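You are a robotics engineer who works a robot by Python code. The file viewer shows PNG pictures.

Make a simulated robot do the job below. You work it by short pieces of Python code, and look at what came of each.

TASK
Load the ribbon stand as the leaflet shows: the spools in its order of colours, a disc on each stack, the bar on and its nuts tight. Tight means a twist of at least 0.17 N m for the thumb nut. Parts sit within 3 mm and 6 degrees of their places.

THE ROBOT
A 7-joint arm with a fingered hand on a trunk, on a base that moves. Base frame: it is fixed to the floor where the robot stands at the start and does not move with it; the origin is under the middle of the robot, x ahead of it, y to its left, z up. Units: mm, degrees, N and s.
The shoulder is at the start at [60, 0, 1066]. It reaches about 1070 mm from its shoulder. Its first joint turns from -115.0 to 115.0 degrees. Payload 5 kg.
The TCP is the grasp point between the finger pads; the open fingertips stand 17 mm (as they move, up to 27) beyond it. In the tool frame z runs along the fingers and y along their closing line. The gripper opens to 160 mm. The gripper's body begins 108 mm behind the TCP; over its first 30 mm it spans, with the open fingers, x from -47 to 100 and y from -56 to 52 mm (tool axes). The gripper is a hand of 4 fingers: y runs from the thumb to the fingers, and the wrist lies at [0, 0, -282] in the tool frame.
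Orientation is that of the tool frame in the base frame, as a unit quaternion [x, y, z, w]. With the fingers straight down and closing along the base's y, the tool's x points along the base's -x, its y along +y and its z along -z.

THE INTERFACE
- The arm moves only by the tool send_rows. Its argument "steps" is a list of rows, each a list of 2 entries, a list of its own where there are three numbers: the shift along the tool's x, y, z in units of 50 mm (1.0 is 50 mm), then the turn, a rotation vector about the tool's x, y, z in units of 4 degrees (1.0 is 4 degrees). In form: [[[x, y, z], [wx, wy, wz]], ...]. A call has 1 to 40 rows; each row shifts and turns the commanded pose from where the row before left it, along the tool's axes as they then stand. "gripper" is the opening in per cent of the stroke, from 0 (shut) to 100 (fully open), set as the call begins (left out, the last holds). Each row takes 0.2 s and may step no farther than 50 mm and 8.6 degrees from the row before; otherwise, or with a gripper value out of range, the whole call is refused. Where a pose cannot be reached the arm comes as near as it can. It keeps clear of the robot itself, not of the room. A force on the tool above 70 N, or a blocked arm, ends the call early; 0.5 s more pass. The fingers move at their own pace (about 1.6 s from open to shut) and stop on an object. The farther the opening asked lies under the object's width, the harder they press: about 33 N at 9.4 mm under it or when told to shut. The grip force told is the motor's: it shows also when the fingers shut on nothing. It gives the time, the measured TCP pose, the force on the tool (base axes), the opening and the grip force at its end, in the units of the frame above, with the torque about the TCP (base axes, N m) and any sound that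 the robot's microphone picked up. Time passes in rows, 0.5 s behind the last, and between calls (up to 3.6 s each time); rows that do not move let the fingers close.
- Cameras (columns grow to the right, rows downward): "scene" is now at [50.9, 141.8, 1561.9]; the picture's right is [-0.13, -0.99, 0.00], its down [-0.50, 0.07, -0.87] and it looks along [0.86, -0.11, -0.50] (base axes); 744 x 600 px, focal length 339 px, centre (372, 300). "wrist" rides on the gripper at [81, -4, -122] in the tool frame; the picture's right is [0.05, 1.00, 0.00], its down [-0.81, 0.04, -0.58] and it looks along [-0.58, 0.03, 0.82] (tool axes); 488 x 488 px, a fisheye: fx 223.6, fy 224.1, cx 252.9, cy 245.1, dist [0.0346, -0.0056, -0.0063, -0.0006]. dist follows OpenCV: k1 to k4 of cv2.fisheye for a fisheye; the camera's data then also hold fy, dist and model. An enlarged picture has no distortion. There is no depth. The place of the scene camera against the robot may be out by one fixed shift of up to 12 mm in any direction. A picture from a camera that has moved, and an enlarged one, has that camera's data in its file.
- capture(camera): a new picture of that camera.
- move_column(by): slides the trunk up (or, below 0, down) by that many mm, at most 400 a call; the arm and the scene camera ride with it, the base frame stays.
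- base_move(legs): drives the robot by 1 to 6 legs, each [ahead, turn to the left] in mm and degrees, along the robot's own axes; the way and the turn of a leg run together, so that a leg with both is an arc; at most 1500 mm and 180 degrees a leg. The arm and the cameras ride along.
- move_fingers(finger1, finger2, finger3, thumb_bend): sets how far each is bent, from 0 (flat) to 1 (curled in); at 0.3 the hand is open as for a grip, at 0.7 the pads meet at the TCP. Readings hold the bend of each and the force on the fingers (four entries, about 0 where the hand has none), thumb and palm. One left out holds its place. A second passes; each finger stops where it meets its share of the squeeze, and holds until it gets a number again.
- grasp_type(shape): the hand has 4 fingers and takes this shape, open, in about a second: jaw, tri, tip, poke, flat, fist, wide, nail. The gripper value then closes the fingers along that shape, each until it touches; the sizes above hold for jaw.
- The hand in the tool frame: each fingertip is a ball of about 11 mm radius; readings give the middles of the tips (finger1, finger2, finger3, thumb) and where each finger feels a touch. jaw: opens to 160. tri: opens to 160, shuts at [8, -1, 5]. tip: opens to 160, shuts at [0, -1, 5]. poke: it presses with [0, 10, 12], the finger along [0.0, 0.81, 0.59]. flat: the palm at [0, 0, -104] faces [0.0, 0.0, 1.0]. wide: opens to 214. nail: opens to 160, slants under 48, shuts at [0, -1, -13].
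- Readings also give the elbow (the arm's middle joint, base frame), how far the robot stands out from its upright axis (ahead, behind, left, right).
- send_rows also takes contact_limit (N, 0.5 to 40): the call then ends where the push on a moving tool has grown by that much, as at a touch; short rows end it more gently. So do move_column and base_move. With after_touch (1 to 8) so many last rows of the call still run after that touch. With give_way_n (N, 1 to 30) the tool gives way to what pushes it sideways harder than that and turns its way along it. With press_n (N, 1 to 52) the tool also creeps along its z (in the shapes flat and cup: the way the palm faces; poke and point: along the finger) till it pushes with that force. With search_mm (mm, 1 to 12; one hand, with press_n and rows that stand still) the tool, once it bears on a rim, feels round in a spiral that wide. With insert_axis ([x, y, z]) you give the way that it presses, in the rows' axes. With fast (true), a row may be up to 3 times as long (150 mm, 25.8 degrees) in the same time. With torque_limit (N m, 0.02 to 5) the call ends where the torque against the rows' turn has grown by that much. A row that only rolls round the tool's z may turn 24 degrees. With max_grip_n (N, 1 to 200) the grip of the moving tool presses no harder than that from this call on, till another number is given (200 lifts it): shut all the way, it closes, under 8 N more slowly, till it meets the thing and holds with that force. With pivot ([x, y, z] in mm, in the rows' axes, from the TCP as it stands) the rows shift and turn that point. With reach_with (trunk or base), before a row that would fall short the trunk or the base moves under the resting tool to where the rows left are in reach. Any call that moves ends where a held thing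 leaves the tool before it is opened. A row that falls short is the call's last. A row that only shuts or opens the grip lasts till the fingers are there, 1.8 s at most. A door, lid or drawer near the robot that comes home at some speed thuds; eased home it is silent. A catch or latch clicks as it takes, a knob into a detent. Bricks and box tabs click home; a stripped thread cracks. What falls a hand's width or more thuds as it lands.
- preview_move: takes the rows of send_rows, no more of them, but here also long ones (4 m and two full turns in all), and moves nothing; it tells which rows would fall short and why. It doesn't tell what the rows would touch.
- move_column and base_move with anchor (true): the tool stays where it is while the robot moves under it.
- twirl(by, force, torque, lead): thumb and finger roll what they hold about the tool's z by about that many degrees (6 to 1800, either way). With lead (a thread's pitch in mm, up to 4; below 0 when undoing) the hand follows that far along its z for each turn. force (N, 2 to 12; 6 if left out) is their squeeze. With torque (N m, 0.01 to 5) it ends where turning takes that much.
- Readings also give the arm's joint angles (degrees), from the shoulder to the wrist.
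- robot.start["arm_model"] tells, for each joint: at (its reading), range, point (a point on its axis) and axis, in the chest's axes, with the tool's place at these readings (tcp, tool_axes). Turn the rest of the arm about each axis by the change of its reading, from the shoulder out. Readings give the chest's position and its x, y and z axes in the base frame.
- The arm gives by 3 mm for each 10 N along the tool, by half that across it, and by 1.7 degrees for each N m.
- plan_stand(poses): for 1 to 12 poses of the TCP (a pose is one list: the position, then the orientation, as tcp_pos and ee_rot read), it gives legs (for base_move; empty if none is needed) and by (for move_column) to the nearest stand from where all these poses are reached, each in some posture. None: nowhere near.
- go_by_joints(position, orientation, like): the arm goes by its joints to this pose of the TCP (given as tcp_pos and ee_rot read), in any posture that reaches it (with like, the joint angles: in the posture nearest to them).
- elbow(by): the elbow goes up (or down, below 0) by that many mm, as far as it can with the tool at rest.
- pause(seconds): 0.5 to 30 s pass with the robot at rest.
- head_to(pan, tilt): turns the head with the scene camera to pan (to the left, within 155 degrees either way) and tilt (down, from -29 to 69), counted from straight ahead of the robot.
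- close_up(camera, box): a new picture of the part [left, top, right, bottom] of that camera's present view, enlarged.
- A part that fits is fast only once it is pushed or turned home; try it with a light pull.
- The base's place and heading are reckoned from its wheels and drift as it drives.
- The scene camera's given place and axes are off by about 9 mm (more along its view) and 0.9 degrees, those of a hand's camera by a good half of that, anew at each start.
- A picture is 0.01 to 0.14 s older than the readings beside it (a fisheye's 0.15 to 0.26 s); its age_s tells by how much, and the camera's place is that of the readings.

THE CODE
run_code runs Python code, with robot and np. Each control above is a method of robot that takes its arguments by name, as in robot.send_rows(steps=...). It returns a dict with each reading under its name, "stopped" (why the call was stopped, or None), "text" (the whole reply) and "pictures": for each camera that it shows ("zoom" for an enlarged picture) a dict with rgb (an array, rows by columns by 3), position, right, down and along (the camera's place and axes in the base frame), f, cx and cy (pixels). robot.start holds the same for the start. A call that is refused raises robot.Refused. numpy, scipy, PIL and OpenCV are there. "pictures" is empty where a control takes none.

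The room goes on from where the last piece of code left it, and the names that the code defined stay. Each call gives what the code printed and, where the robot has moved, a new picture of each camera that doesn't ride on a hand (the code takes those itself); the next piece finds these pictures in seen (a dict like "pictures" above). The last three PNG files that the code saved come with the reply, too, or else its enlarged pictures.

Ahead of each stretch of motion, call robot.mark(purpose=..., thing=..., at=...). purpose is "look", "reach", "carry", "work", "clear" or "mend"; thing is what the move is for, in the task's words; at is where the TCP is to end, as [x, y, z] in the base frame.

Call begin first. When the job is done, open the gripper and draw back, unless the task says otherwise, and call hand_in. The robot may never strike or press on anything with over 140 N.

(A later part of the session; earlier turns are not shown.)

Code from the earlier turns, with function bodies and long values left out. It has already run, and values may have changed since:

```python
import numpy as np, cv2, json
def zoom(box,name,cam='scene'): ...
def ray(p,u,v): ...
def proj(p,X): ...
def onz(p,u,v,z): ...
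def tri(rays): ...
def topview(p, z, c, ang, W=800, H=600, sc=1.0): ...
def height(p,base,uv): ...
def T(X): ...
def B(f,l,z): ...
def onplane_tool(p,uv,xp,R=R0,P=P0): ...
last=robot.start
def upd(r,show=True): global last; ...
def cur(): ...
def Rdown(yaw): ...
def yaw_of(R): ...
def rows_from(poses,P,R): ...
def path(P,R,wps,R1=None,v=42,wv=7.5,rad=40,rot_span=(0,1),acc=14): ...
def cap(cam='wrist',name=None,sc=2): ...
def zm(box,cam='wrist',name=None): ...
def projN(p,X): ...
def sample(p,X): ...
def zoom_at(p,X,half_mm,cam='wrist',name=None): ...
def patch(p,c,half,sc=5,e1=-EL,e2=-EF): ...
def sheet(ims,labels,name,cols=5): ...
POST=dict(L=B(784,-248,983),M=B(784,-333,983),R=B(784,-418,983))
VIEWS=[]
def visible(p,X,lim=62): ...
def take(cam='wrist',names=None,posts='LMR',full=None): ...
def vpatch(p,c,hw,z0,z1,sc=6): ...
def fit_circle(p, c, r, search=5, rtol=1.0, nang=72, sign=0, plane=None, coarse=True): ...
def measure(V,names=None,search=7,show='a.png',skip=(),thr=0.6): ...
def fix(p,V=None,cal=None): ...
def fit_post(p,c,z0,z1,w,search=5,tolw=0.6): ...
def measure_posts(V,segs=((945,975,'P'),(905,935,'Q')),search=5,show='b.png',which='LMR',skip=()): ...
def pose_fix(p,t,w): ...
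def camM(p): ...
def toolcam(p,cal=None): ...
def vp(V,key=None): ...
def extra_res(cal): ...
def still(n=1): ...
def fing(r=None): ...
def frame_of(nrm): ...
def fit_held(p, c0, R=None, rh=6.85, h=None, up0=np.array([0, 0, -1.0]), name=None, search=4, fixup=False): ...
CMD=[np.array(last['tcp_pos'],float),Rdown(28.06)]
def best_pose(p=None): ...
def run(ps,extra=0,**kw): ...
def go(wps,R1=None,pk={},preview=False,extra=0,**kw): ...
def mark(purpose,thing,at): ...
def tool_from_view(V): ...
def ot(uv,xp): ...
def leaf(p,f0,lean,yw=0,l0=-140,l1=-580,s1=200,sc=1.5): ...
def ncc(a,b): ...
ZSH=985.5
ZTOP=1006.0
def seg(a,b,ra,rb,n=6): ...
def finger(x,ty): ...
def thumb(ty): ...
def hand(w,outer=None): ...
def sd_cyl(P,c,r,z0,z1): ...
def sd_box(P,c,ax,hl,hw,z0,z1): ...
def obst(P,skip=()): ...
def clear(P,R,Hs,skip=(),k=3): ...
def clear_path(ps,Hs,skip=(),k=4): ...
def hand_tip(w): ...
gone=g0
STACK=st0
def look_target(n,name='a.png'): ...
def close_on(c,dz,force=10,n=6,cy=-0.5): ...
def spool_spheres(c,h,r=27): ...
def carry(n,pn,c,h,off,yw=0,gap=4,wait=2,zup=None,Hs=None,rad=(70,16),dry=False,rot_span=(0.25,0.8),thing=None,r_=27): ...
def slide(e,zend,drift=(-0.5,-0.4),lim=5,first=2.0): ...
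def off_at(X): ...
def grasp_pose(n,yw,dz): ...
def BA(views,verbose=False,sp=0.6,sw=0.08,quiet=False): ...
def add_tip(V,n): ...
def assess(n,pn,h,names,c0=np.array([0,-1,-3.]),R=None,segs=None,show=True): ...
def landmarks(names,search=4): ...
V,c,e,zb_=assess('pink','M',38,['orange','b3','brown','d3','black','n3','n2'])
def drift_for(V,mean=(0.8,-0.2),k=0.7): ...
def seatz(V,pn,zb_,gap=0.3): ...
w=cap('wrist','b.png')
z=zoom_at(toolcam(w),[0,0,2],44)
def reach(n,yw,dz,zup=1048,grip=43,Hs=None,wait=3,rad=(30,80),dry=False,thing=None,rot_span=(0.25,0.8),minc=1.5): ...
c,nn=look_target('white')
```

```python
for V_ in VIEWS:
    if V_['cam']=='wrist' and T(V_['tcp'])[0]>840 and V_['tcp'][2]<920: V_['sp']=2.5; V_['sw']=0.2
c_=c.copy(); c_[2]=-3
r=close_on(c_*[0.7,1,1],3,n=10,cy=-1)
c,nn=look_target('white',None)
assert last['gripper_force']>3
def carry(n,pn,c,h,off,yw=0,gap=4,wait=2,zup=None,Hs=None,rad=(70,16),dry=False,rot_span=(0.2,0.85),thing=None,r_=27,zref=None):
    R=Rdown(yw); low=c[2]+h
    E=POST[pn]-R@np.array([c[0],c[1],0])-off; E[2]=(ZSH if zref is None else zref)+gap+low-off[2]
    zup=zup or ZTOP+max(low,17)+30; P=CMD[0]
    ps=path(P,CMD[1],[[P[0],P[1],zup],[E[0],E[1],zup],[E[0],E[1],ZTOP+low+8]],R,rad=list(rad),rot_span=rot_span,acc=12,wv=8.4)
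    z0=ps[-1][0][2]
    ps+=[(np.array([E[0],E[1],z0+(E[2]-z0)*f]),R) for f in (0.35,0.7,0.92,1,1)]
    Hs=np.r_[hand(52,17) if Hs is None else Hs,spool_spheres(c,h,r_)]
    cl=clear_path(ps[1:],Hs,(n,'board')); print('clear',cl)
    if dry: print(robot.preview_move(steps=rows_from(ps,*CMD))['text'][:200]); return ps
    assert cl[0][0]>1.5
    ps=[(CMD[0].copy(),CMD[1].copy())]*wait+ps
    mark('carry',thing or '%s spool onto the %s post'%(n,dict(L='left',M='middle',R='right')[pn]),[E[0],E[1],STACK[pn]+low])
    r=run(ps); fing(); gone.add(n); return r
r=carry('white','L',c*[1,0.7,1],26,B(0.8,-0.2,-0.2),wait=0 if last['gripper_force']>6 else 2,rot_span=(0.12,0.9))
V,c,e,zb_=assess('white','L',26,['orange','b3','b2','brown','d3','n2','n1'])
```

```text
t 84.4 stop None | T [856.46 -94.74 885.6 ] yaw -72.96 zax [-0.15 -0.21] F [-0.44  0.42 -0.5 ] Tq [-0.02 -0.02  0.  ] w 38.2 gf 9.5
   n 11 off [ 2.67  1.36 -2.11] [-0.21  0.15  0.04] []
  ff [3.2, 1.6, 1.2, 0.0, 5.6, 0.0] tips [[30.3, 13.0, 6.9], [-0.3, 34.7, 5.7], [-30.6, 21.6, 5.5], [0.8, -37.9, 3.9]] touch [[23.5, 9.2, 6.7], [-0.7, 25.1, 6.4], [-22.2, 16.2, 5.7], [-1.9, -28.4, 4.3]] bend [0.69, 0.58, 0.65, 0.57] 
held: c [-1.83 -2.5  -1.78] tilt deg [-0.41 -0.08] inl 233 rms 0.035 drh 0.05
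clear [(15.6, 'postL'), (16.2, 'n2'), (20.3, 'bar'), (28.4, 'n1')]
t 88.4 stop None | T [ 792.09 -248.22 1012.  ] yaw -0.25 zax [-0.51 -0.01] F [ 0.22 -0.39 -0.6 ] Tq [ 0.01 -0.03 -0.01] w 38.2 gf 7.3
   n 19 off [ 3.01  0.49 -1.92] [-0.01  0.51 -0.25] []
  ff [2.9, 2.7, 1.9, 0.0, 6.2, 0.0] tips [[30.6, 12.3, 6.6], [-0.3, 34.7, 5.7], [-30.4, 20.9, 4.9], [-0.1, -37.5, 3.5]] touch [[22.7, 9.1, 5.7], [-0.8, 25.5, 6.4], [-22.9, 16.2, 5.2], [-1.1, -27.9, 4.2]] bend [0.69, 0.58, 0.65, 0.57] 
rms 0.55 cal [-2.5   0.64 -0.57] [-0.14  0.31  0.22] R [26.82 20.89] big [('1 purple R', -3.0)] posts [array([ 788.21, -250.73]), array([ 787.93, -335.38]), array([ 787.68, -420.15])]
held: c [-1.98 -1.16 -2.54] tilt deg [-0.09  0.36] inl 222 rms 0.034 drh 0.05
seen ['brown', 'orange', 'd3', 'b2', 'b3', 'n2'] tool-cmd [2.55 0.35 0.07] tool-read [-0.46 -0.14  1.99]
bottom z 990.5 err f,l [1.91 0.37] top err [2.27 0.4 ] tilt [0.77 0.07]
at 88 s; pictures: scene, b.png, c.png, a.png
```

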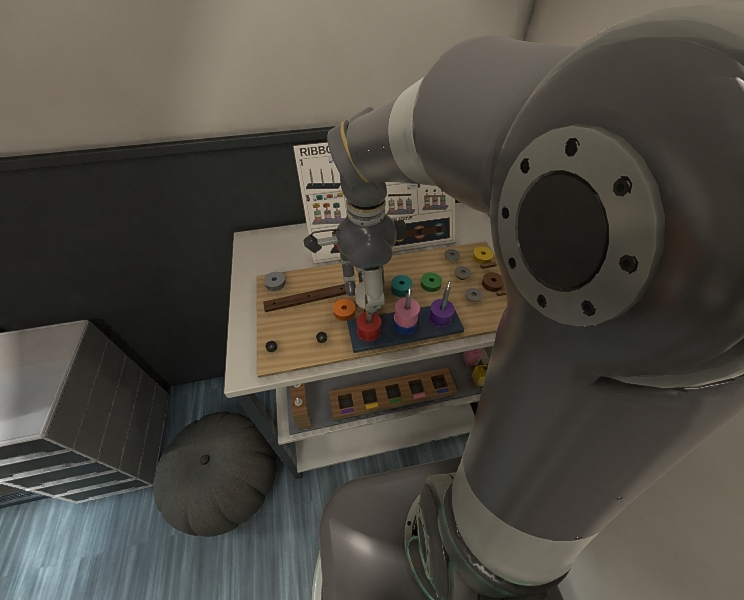

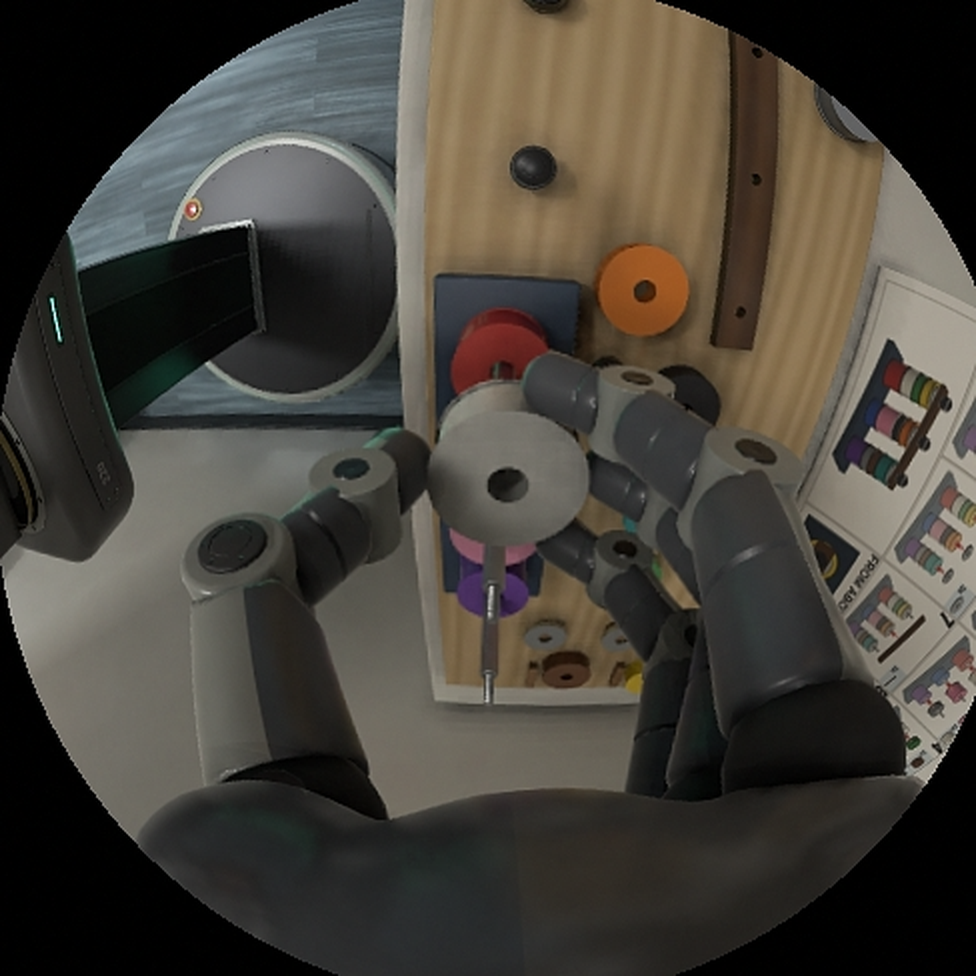

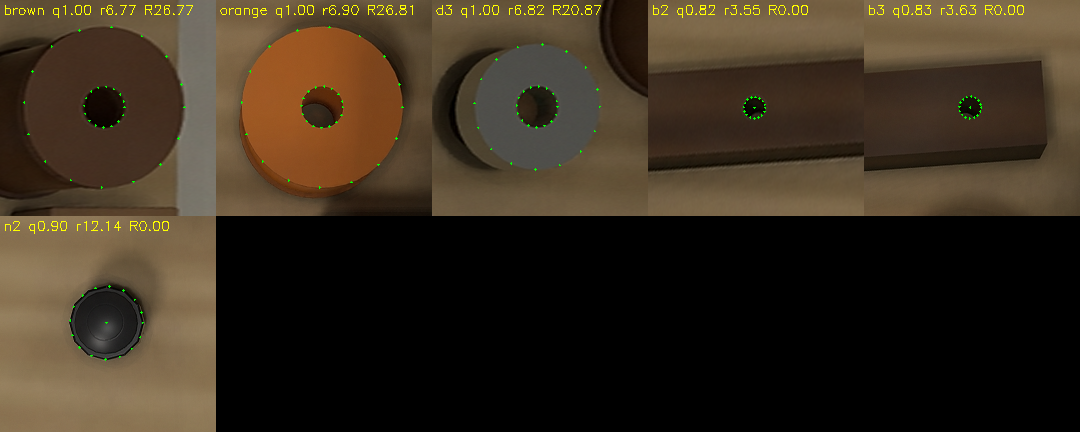

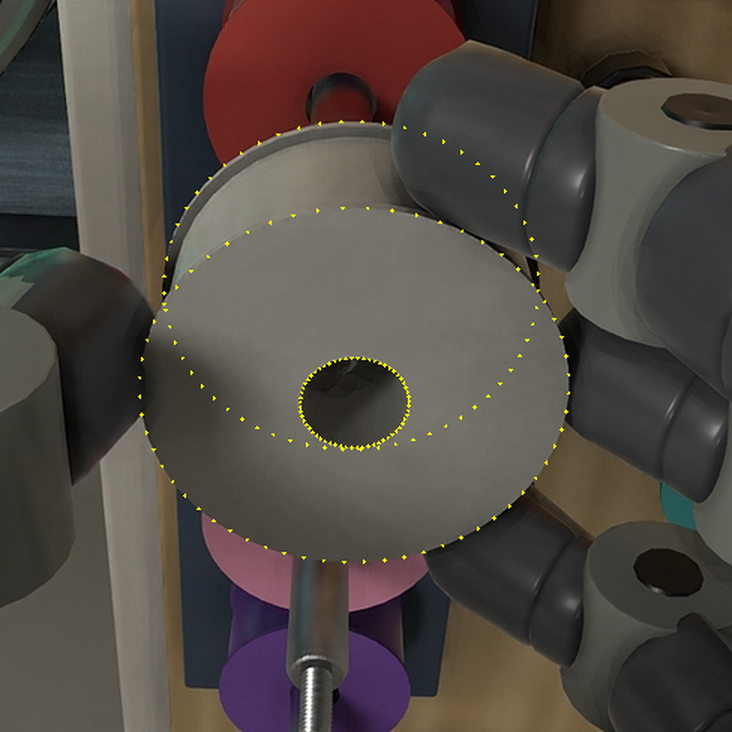

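```python
r=slide(B(2.0,0.4,0),seatz(V,'L',zb_),drift=drift_for(V,(1.3,0.2)))
w=cap('wrist','b.png'); z=zoom_at(toolcam(w),[0,0,2],44); c,nn=fit_held(toolcam(z),c,h=26,name='a.png')
```

```text
t 92.2 stop None | T [ 789.87 -248.63  940.6 ] yaw -0.19 zax [-0.51 -0.01] F [-0.16  0.47 -0.4 ] Tq [-0.    0.01 -0.01] w 38.2 gf 7.1
   off [ 2.15  0.4  -0.08]
  ff [2.9, 2.6, 2.0, 0.0, 6.1, 0.1] tips [[30.6, 12.3, 6.6], [-0.3, 34.7, 5.7], [-30.4, 20.9, 4.9], [-0.1, -37.5, 3.5]] touch [[22.6, 8.4, 7.0], [-0.9, 26.7, 5.7], [-23.1, 15.5, 5.1], [-0.6, -27.4, 3.5]] bend [0.69, 0.58, 0.65, 0.57] 
held: c [-1.98 -1.16 -2.49] tilt deg [-0.14  0.46] inl 180 rms 0.044 drh 0.08
at 92 s; pictures: scene, b.png, a.png
```

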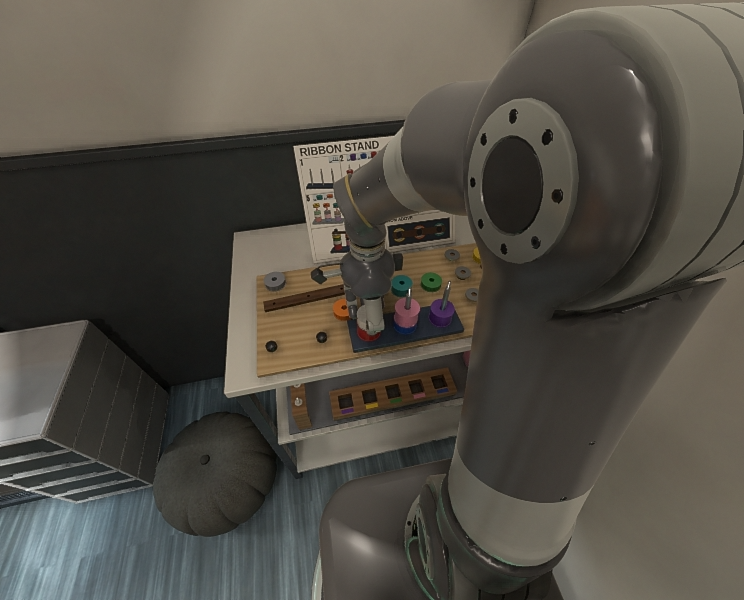

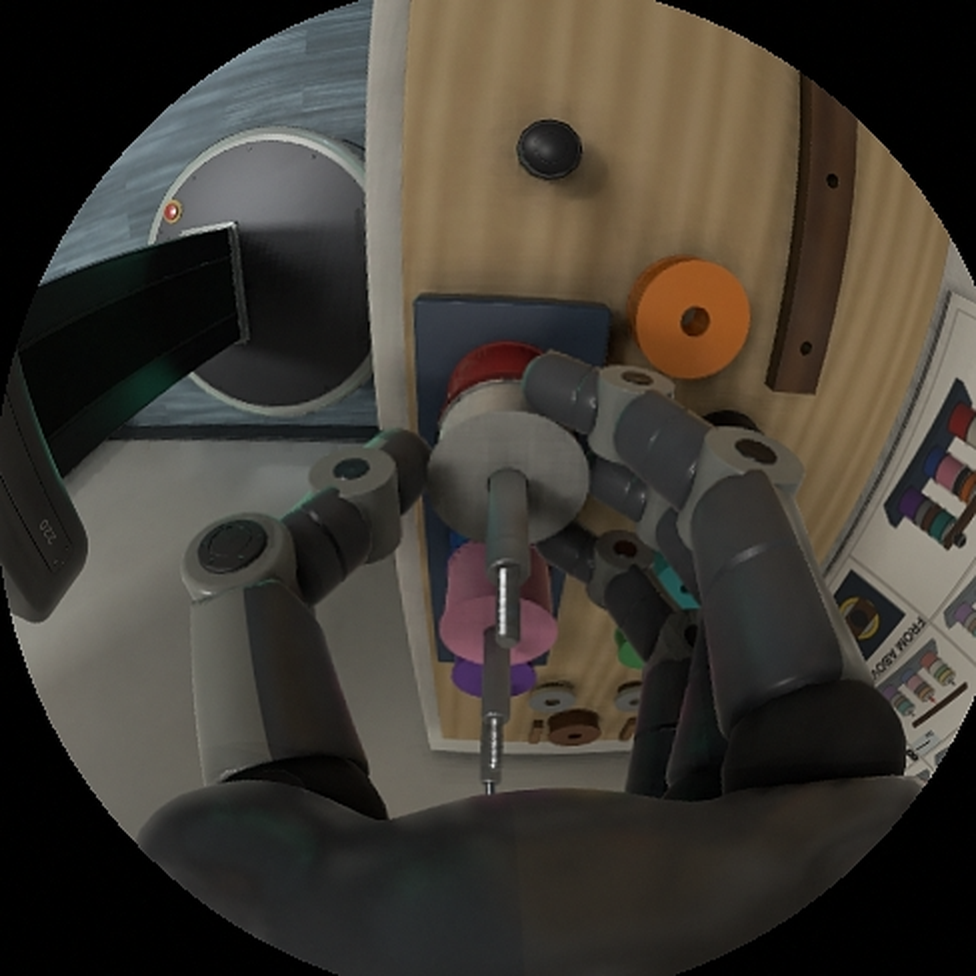

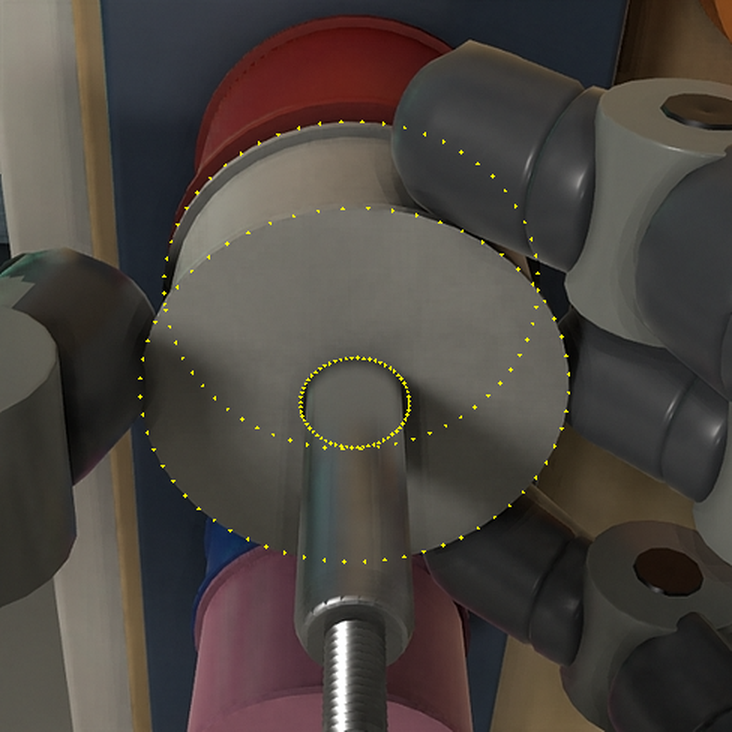

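```python
STACK['L']+=26
def off_at(X):
    f,l,_=T(X); t=(f-788)/200; return B(1.3,0.2,-0.2)*(1-t)+B(1.5,0.2,-1.8)*t+B(0,(l+330)*0.003,0)
def reach(n,yw,dz,zup=1048,grip=43,Hs=None,wait=3,rad=(30,80),dry=False,thing=None,rot_span=(0.25,0.8),minc=1.5):
    G,R=grasp_pose(n,yw,dz); P=CMD[0]
    ps=path(P,CMD[1],[[P[0],P[1],zup],[G[0],G[1],zup],G+[0,0,2]],R,rad=list(rad),rot_span=rot_span,acc=12,wv=8.4)+[(G,R)]
    Hs=hand(grip*1.6) if Hs is None else Hs
    cl=clear_path([(p+off_at(p)*[0,0,1],r_) for p,r_ in ps],Hs); print('clear',cl,len(ps))
    if dry: print(robot.preview_move(steps=rows_from(ps,*CMD))['text'][:200]); return ps
    assert cl[0][0]>minc
    ps=[(CMD[0].copy(),CMD[1].copy())]*wait+ps
    mark('reach',thing or (n+' spool'),G)
    return run(ps,extra=1,**({} if grip is None else dict(gripper=grip)))
r=reach('grey',30,-2.5,grip=42); fing()
c,nn=look_target('grey')
landmarks(['grey','b1','b2','b3','orange','black'])
```

```text
clear [(2.3, 'board'), (5.2, 'grey'), (5.2, 'stackL'), (9.5, 'bar')] 16
t 97.3 stop None | T [1001.21  -46.    883.6 ] yaw 29.58 zax [-0.09 -0.24] F [0.53 0.6  0.7 ] Tq [-0.01 -0.    0.  ] w 67.5 gf 0.1
   n 20 off [ 2.91  0.74 -1.26] [-0.24  0.09 -0.42] []
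  ff [0.0, 0.0, 0.0, 0.1, 0.0, 0.0] tips [[29.4, 43.4, 5.5], [0.0, 44.2, 5.7], [-30.2, 44.1, 5.7], [0.6, -47.6, 4.4]] touch None bend [0.53, 0.53, 0.53, 0.53] 
held: c [ 2.36 -1.94  3.84] tilt deg [-0.49 -0.39] inl 240 rms 0.034 drh 0.04
['grey', 'b1']
at 97 s; pictures: scene, b.png, a.png
```

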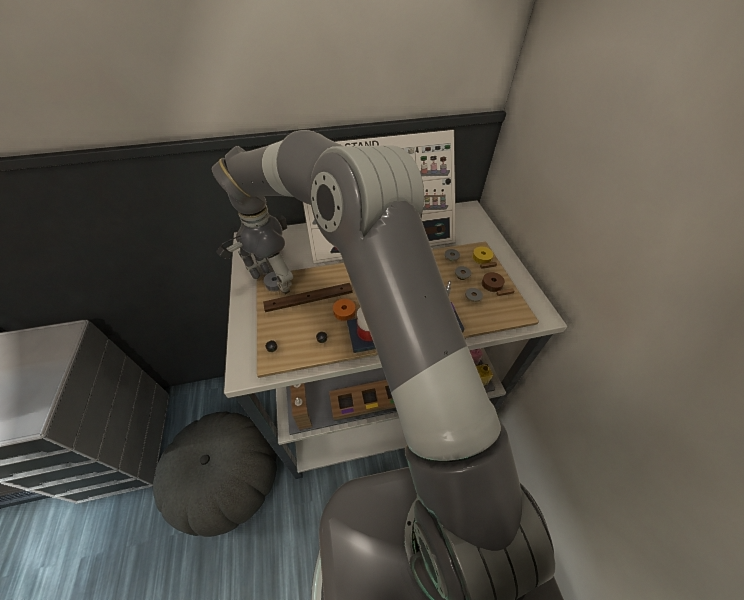

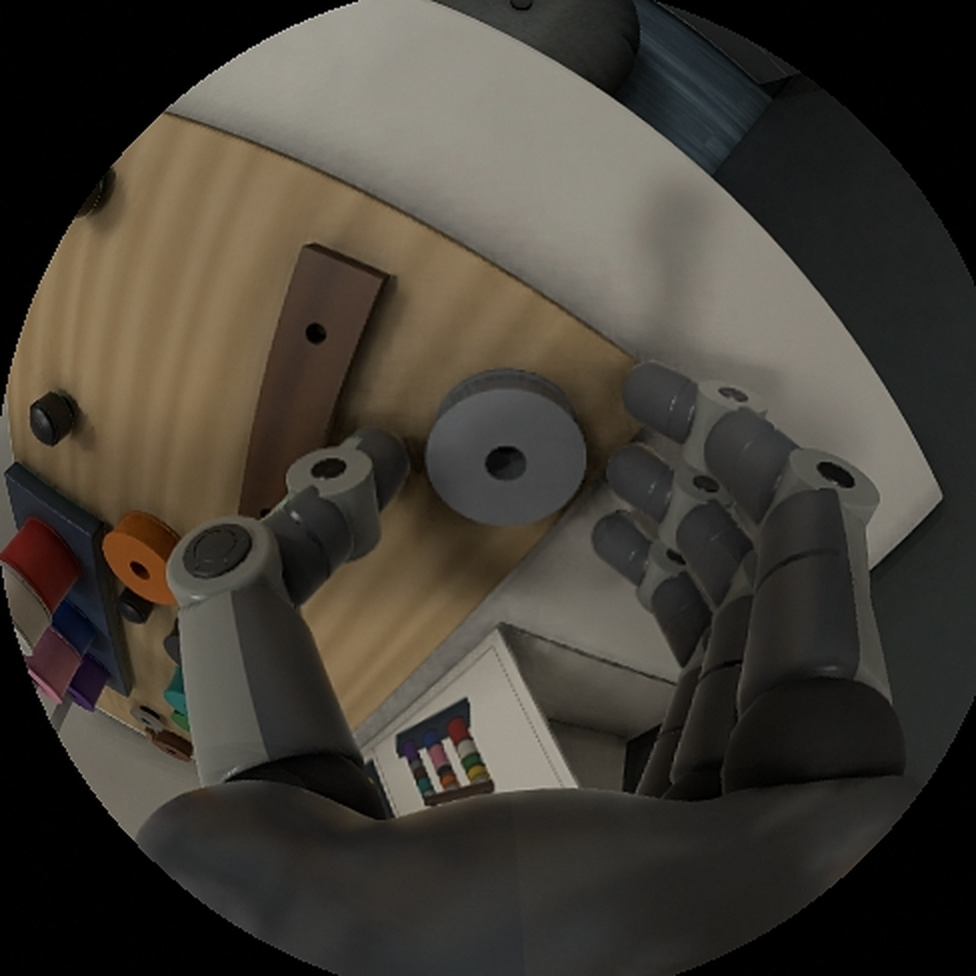

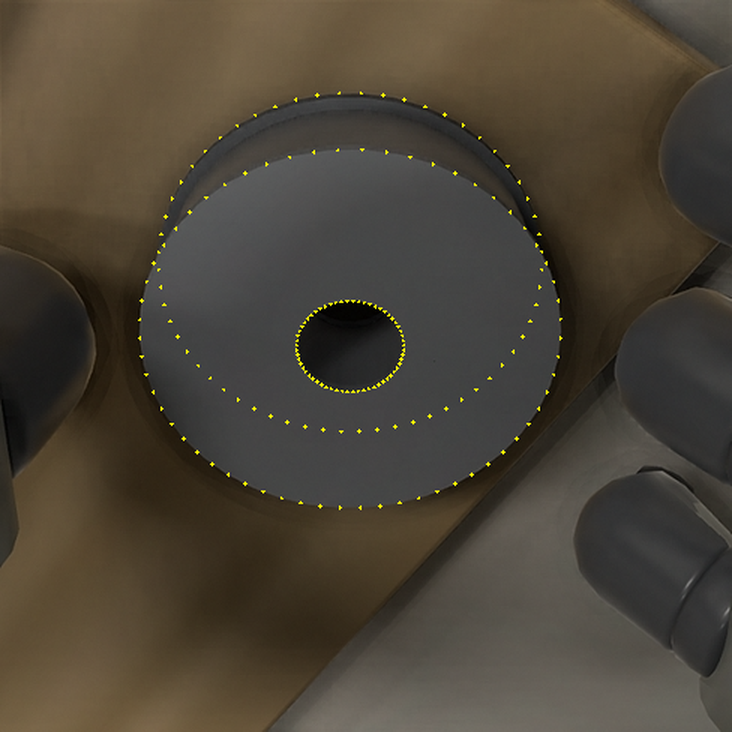

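```python
VIEWS[-1]['sp']=1.0
r=close_on(c,-0.5,n=10,cy=-1.3)
c,nn=look_target('grey')
```

```text
t 100.0 stop None | T [998.29 -44.6  882.8 ] yaw 29.72 zax [0.08 0.08] F [2.12 1.33 5.1 ] Tq [ 0.14 -0.01 -0.06] w 37.3 gf 0.1
   n 11 off [1.71 0.41 1.28] [ 0.08 -0.08 -0.28] []
  ff [7.1, 0.1, 0.0, 0.0, 2.7, 0.0] tips [[30.0, 16.3, 7.9], [0.1, 35.6, 6.2], [-30.6, 21.4, 7.0], [-0.5, -39.3, 4.4]] touch [[26.6, 12.7, 14.4], None, None, [0.4, -29.5, 5.3]] bend [0.67, 0.57, 0.65, 0.57] 
held: c [-0.16 -2.    0.63] tilt deg [0.08 0.22] inl 229 rms 0.035 drh 0.05
at 100 s; pictures: scene, b.png, a.png
```

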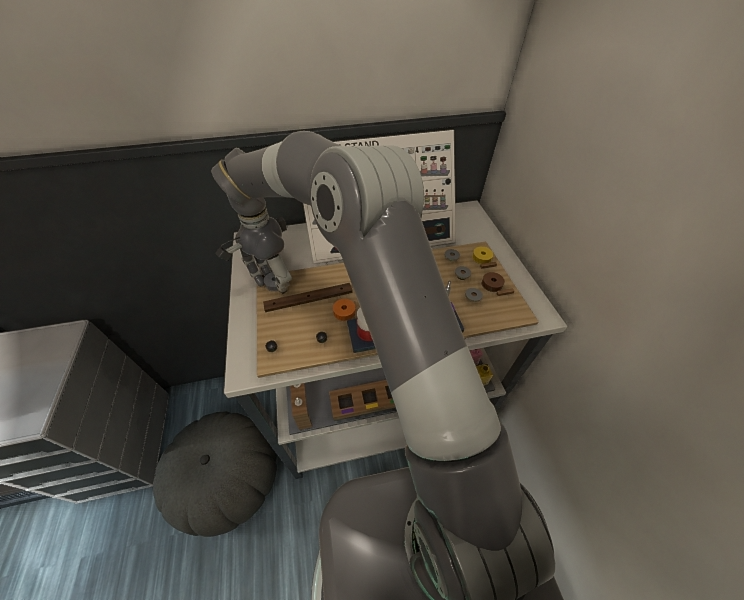

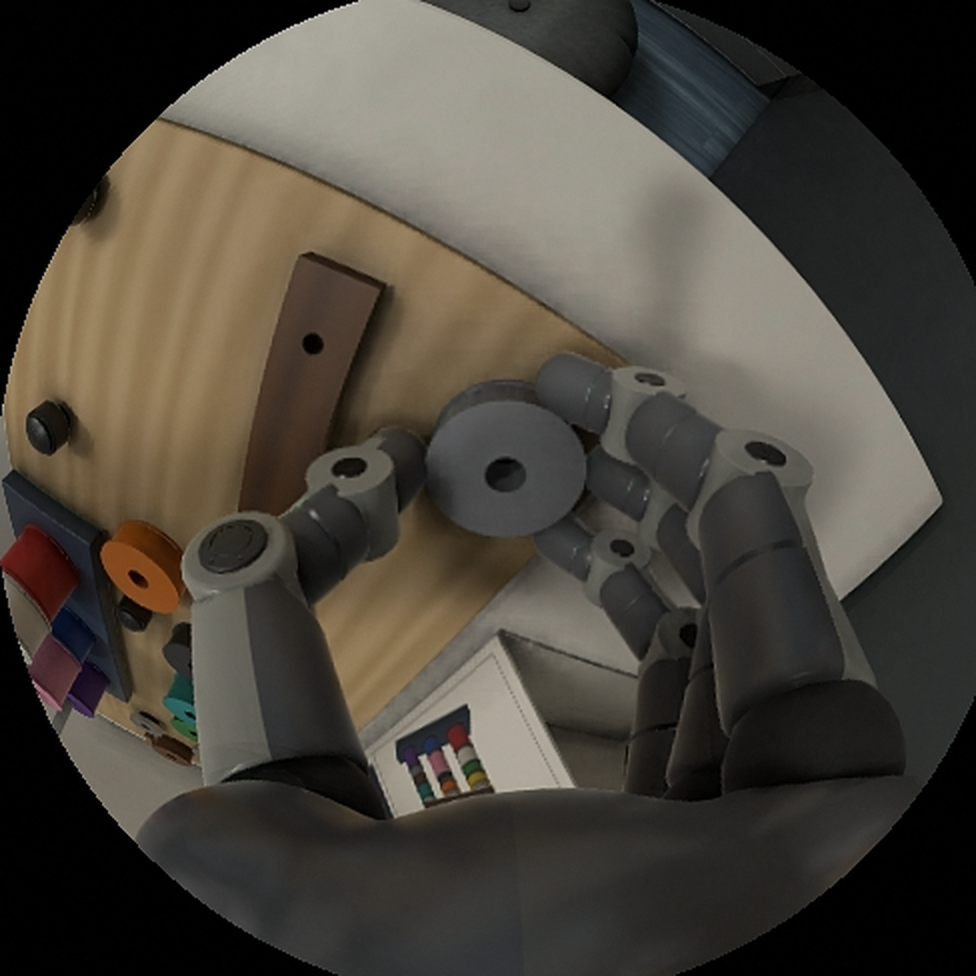

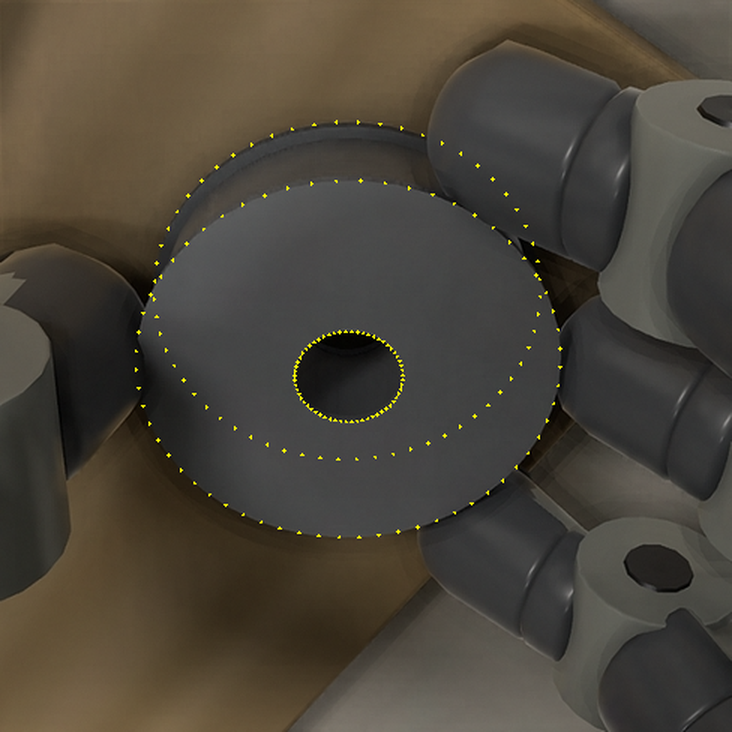

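```python
r=run([(CMD[0]+[0,0,1.5],CMD[1].copy())],extra=2); fing()
c,nn=look_target('grey')
```

```text
t 100.9 stop None | T [997.61 -43.29 882.5 ] yaw 29.58 zax [-0.09 -0.24] F [0.25 0.19 0.3 ] Tq [-0.04 -0.02  0.  ] w 37.2 gf 6.9
   n 3 off [ 1.04  1.72 -0.52] [-0.24  0.09 -0.42] []
  ff [5.0, 1.9, 1.8, 0.1, 8.4, 0.0] tips [[30.0, 15.4, 7.7], [0.1, 34.4, 6.2], [-29.0, 19.3, 5.3], [-0.1, -37.9, 4.1]] touch [[23.0, 11.8, 6.8], [-0.1, 25.6, 6.4], [-22.4, 13.7, 6.2], [-0.4, -28.6, 4.8]] bend [0.67, 0.58, 0.66, 0.57] 
held: c [-0.42 -1.83  0.19] tilt deg [0.87 1.53] inl 209 rms 0.039 drh 0.05
at 101 s; pictures: scene, b.png, a.png
```

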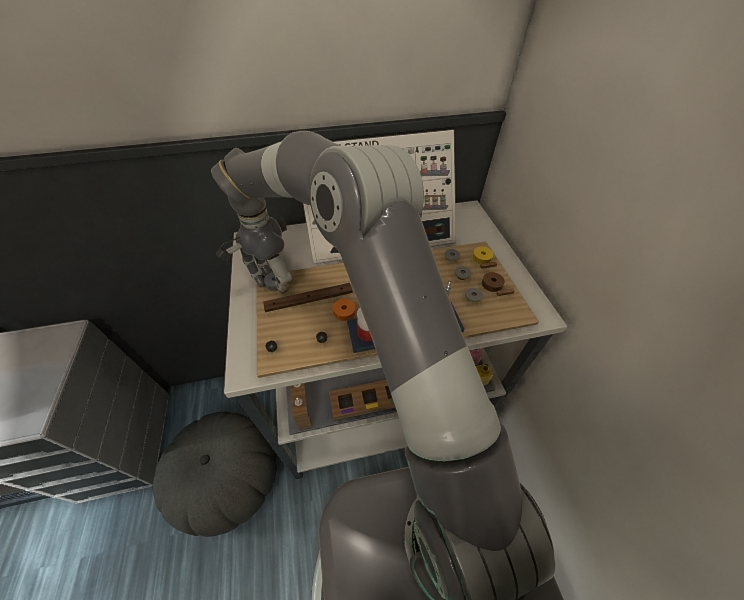

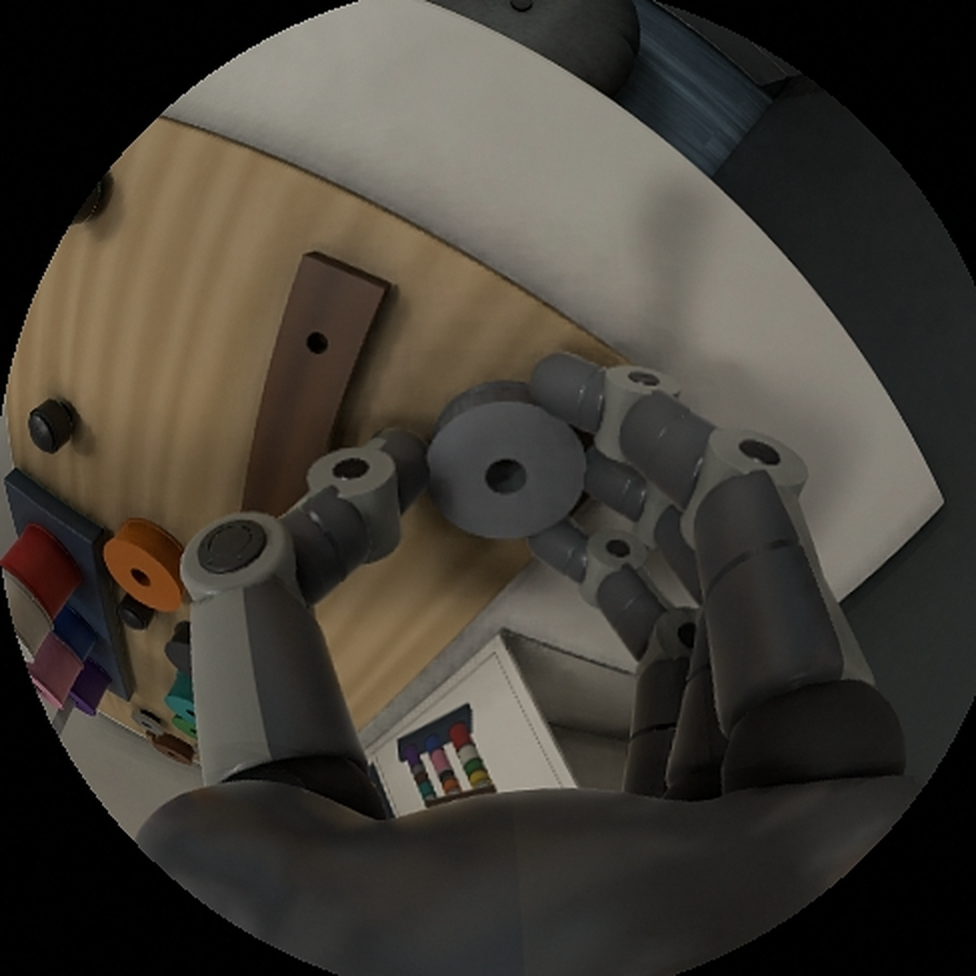

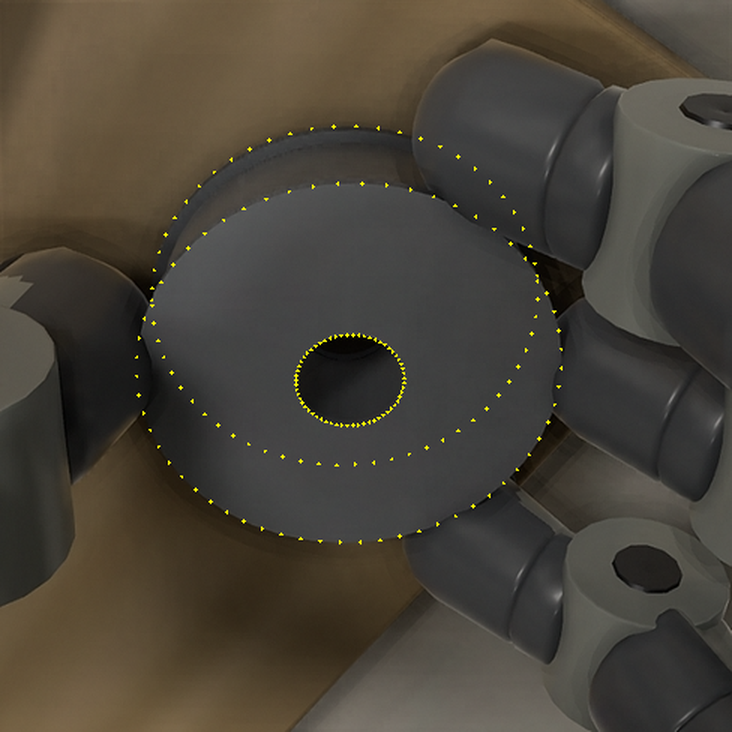

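```python
r=carry('grey','R',c*[1,0.8,1],18,B(1.3,0.0,-0.2),wait=0)
V,c,e,zb_=assess('grey','R',18,['black','n3','teal'],c0=c)
```

```text
clear [(15.2, 'postR'), (18.9, 'bar'), (32.0, 'postM'), (53.1, 'postL')]
t 105.6 stop None | T [ 788.54 -418.73 1009.7 ] yaw -0.09 zax [-0.1  -0.05] F [ 0.25  0.19 -0.6 ] Tq [-0.02 -0.02 -0.02] w 37.5 gf 7.1
   n 22 off [0.69 1.01 1.81] [-0.05  0.1  -0.09] []
  ff [4.8, 2.0, 2.2, 0.0, 7.7, 0.1] tips [[30.8, 15.2, 6.7], [0.1, 34.4, 6.2], [-29.0, 19.3, 5.3], [-0.1, -37.9, 4.1]] touch [[22.9, 11.8, 7.2], [-0.3, 25.8, 5.8], [-23.2, 13.8, 5.8], [0.1, -28.1, 4.0]] bend [0.68, 0.58, 0.66, 0.57] 
tip M [-0.04  0.59] 1.98 1.0 [-0.22  0.57] True
rms 0.55 cal [-2.52  0.64 -0.65] [-0.15  0.3   0.2 ] R [26.84 20.9 ] big [('0 grey R', -4.1), ('1 purple R', -3.0)] posts [array([ 788.15, -250.63]), array([ 787.88, -335.33]), array([ 787.67, -420.15])]
held: c [-0.77 -1.71  0.11] tilt deg [0.72 1.44] inl 201 rms 0.039 drh 0.05
seen ['teal', 'black', 'n3'] tool-cmd [0.77 1.23 0.32] tool-read [ 0.07  0.22 -1.48]
bottom z 990.1 err f,l [-1.3  0.6] top err [-0.78  0.87] tilt [1.65 0.85]
at 106 s; pictures: scene, b.png, c.png, a.png
```

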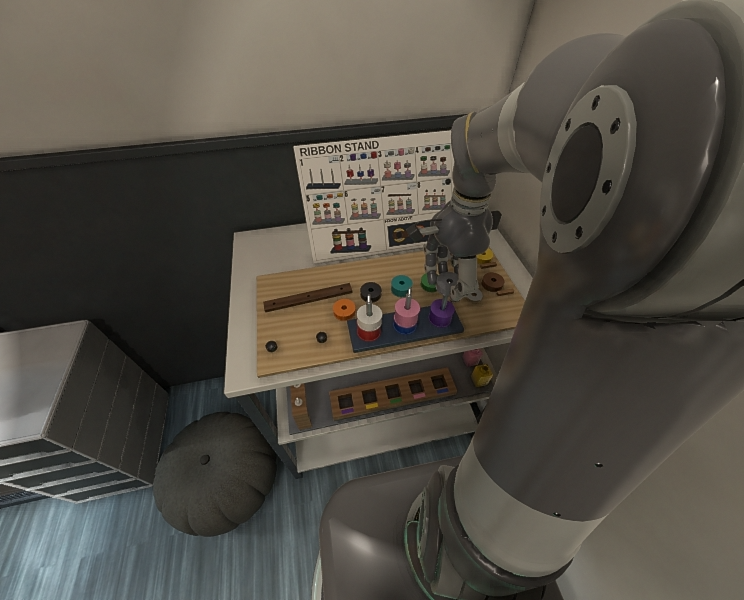

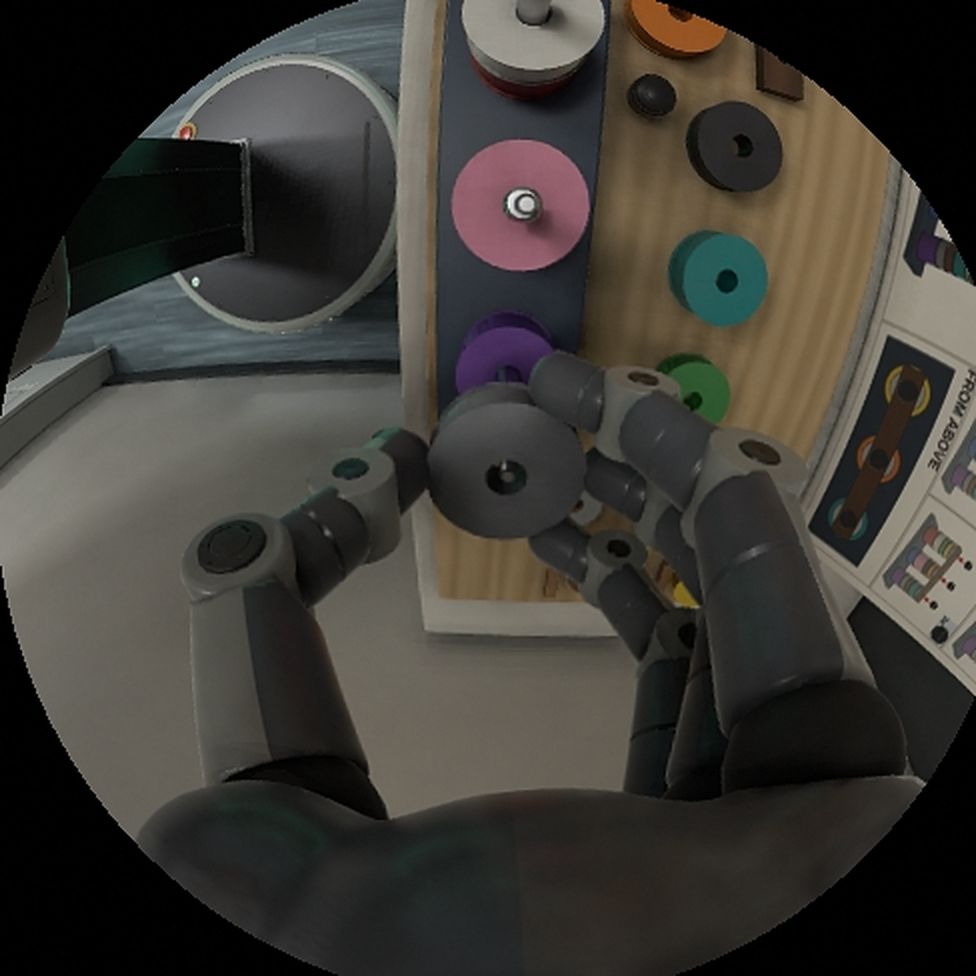

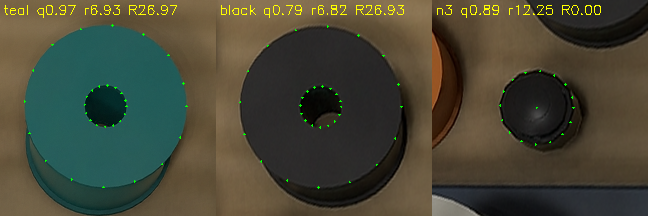

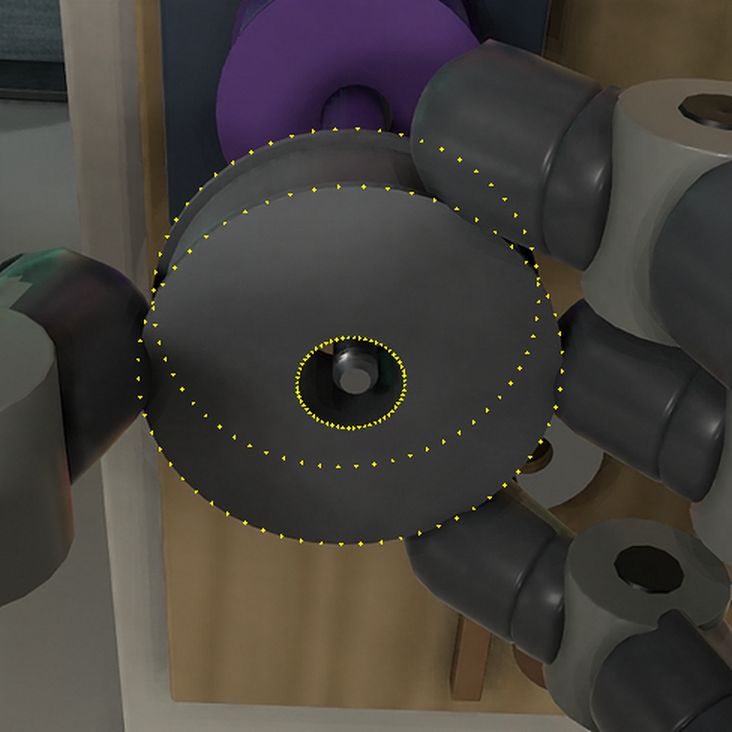

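```python
r=slide(B(-1.1,0.7,0),seatz(V,'R',zb_,1.0),drift=drift_for(V,(1.2,0.3)))
w=cap('wrist','b.png'); z=zoom_at(toolcam(w),[0,0,2],44); c,nn=fit_held(toolcam(z),c,h=18,name='a.png')
```

```text
t 109.4 stop None | T [ 789.58 -419.32  936.  ] yaw -0.19 zax [-0.26 -0.01] F [-1.19  0.21  0.1 ] Tq [-0.01  0.01 -0.02] w 37.6 gf 6.5
   off [0.86 0.65 0.23]
  ff [4.6, 2.0, 2.3, 0.0, 7.8, 0.0] tips [[30.8, 15.2, 6.7], [0.1, 34.4, 6.2], [-29.0, 19.3, 5.3], [-0.1, -37.9, 4.1]] touch [[23.2, 10.6, 6.4], [0.7, 25.6, 6.0], [-23.0, 14.3, 6.2], [-0.3, -27.8, 4.1]] bend [0.68, 0.58, 0.66, 0.57] 
held: c [-0.74 -1.75 -0.05] tilt deg [0.81 1.41] inl 156 rms 0.043 drh 0.06
at 109 s; pictures: scene, b.png, a.png
```

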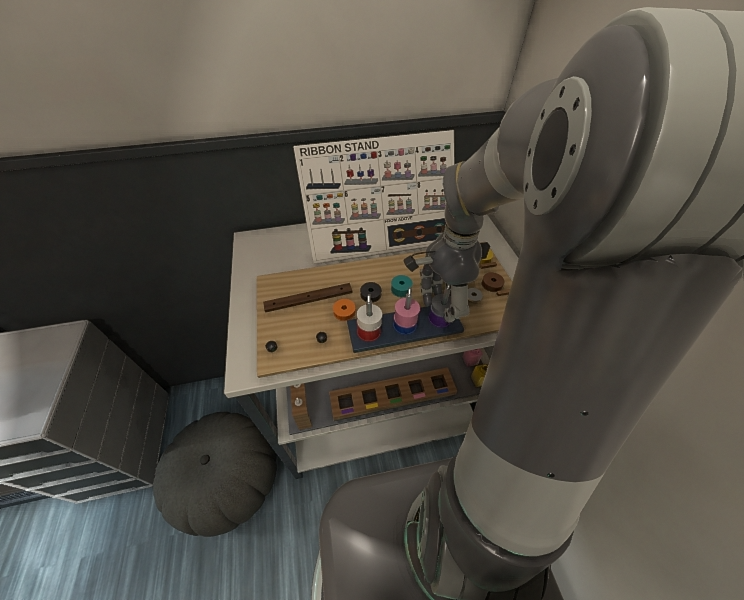

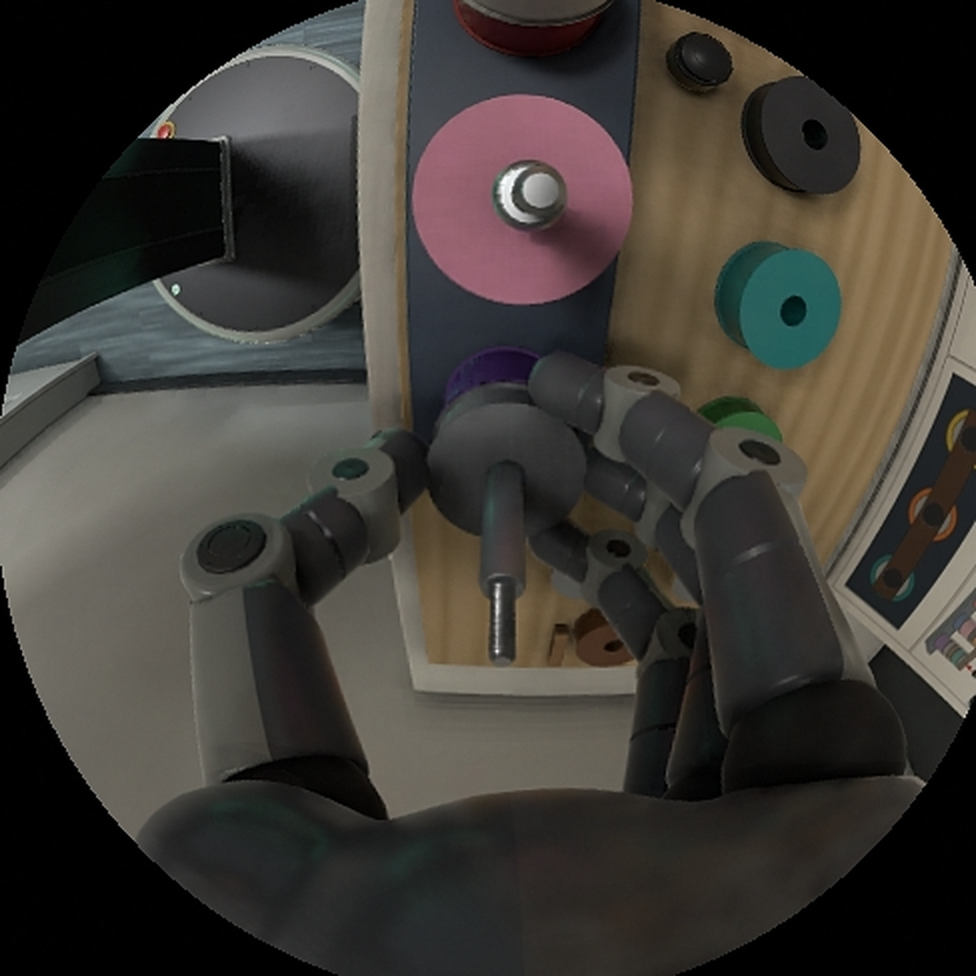

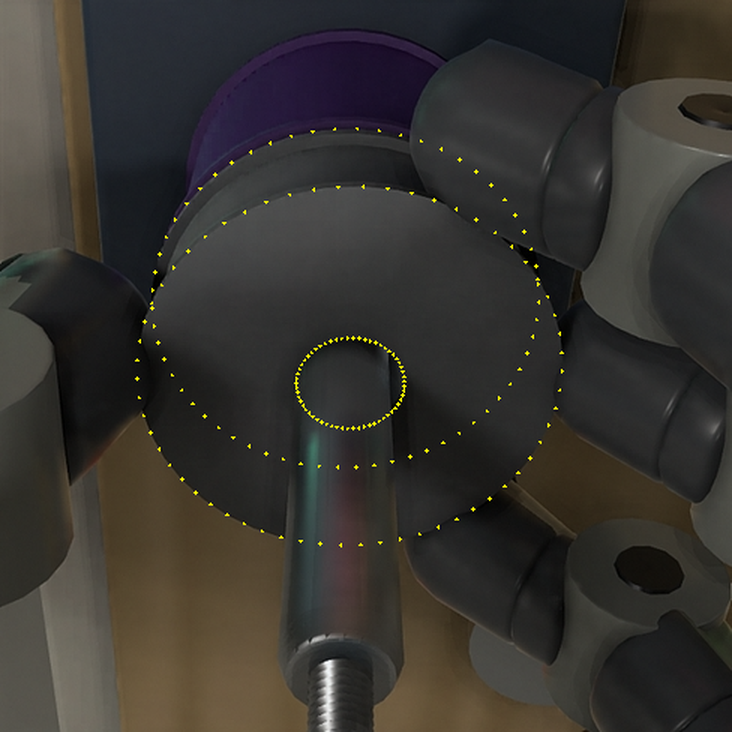

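```python
STACK['R']+=18
for yw in(-25,5,8): reach('green',yw,-2.5,grip=42,dry=True,rad=(30,55))
r=reach('green',6,-2.5,grip=42,rad=(30,55)); fing()
c,nn=look_target('green')
landmarks(['green','teal','black','d1','d2','d3','brown','yellow'])
```

```text
clear [(2.4, 'board'), (5.2, 'stackR'), (5.7, 'green'), (16.3, 'd2')] 13
every row is in reach
fingertips at the last pose, as now bent (base frame): [[1008.0, 181.0, 877.0], [1031.0, 155.0, 878.0], [1021.0, 123.0, 878.0], [960.0, 143.0, 880.0]]
clear [(2.4, 'board'), (5.2, 'stackR'), (5.6, 'green'), (17.6, 'base')] 13
every row is in reach
fingertips at the last pose, as now bent (base frame): [[990.0, 182.0, 877.0], [1024.0, 171.0, 878.0], [1031.0, 139.0, 878.0], [968.0, 126.0, 880.0]]
clear [(2.4, 'board'), (5.2, 'stackR'), (5.6, 'green'), (17.9, 'base')] 13
every row is in reach
fingertips at the last pose, as now bent (base frame): [[988.0, 182.0, 877.0], [1023.0, 173.0, 878.0], [1032.0, 140.0, 878.0], [969.0, 124.0, 880.0]]
clear [(2.4, 'board'), (5.2, 'stackR'), (5.6, 'green'), (17.7, 'base')] 13
t 113.8 stop None | T [ 908.89 -441.02  883.6 ] yaw 5.80 zax [-0.3  -0.18] F [-0.47  0.2   0.7 ] Tq [-0.    0.01 -0.01] w 67.4 gf 0.2
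   n 17 off [ 2.06 -0.94 -0.62] [-0.18  0.3  -0.2 ] []
  ff [0.0, 0.0, 0.0, 0.2, 0.0, 0.0] tips [[30.5, 44.0, 6.2], [0.6, 44.5, 6.0], [-29.9, 44.1, 5.7], [0.3, -47.4, 3.9]] touch None bend [0.53, 0.53, 0.53, 0.53] 
held: c [ 0.43 -0.19  3.35] tilt deg [-0.35 -0.57] inl 239 rms 0.035 drh 0.05
['brown', 'yellow', 'green', 'teal', 'd1', 'd2', 'd3']
at 114 s; pictures: scene, b.png, a.png
```

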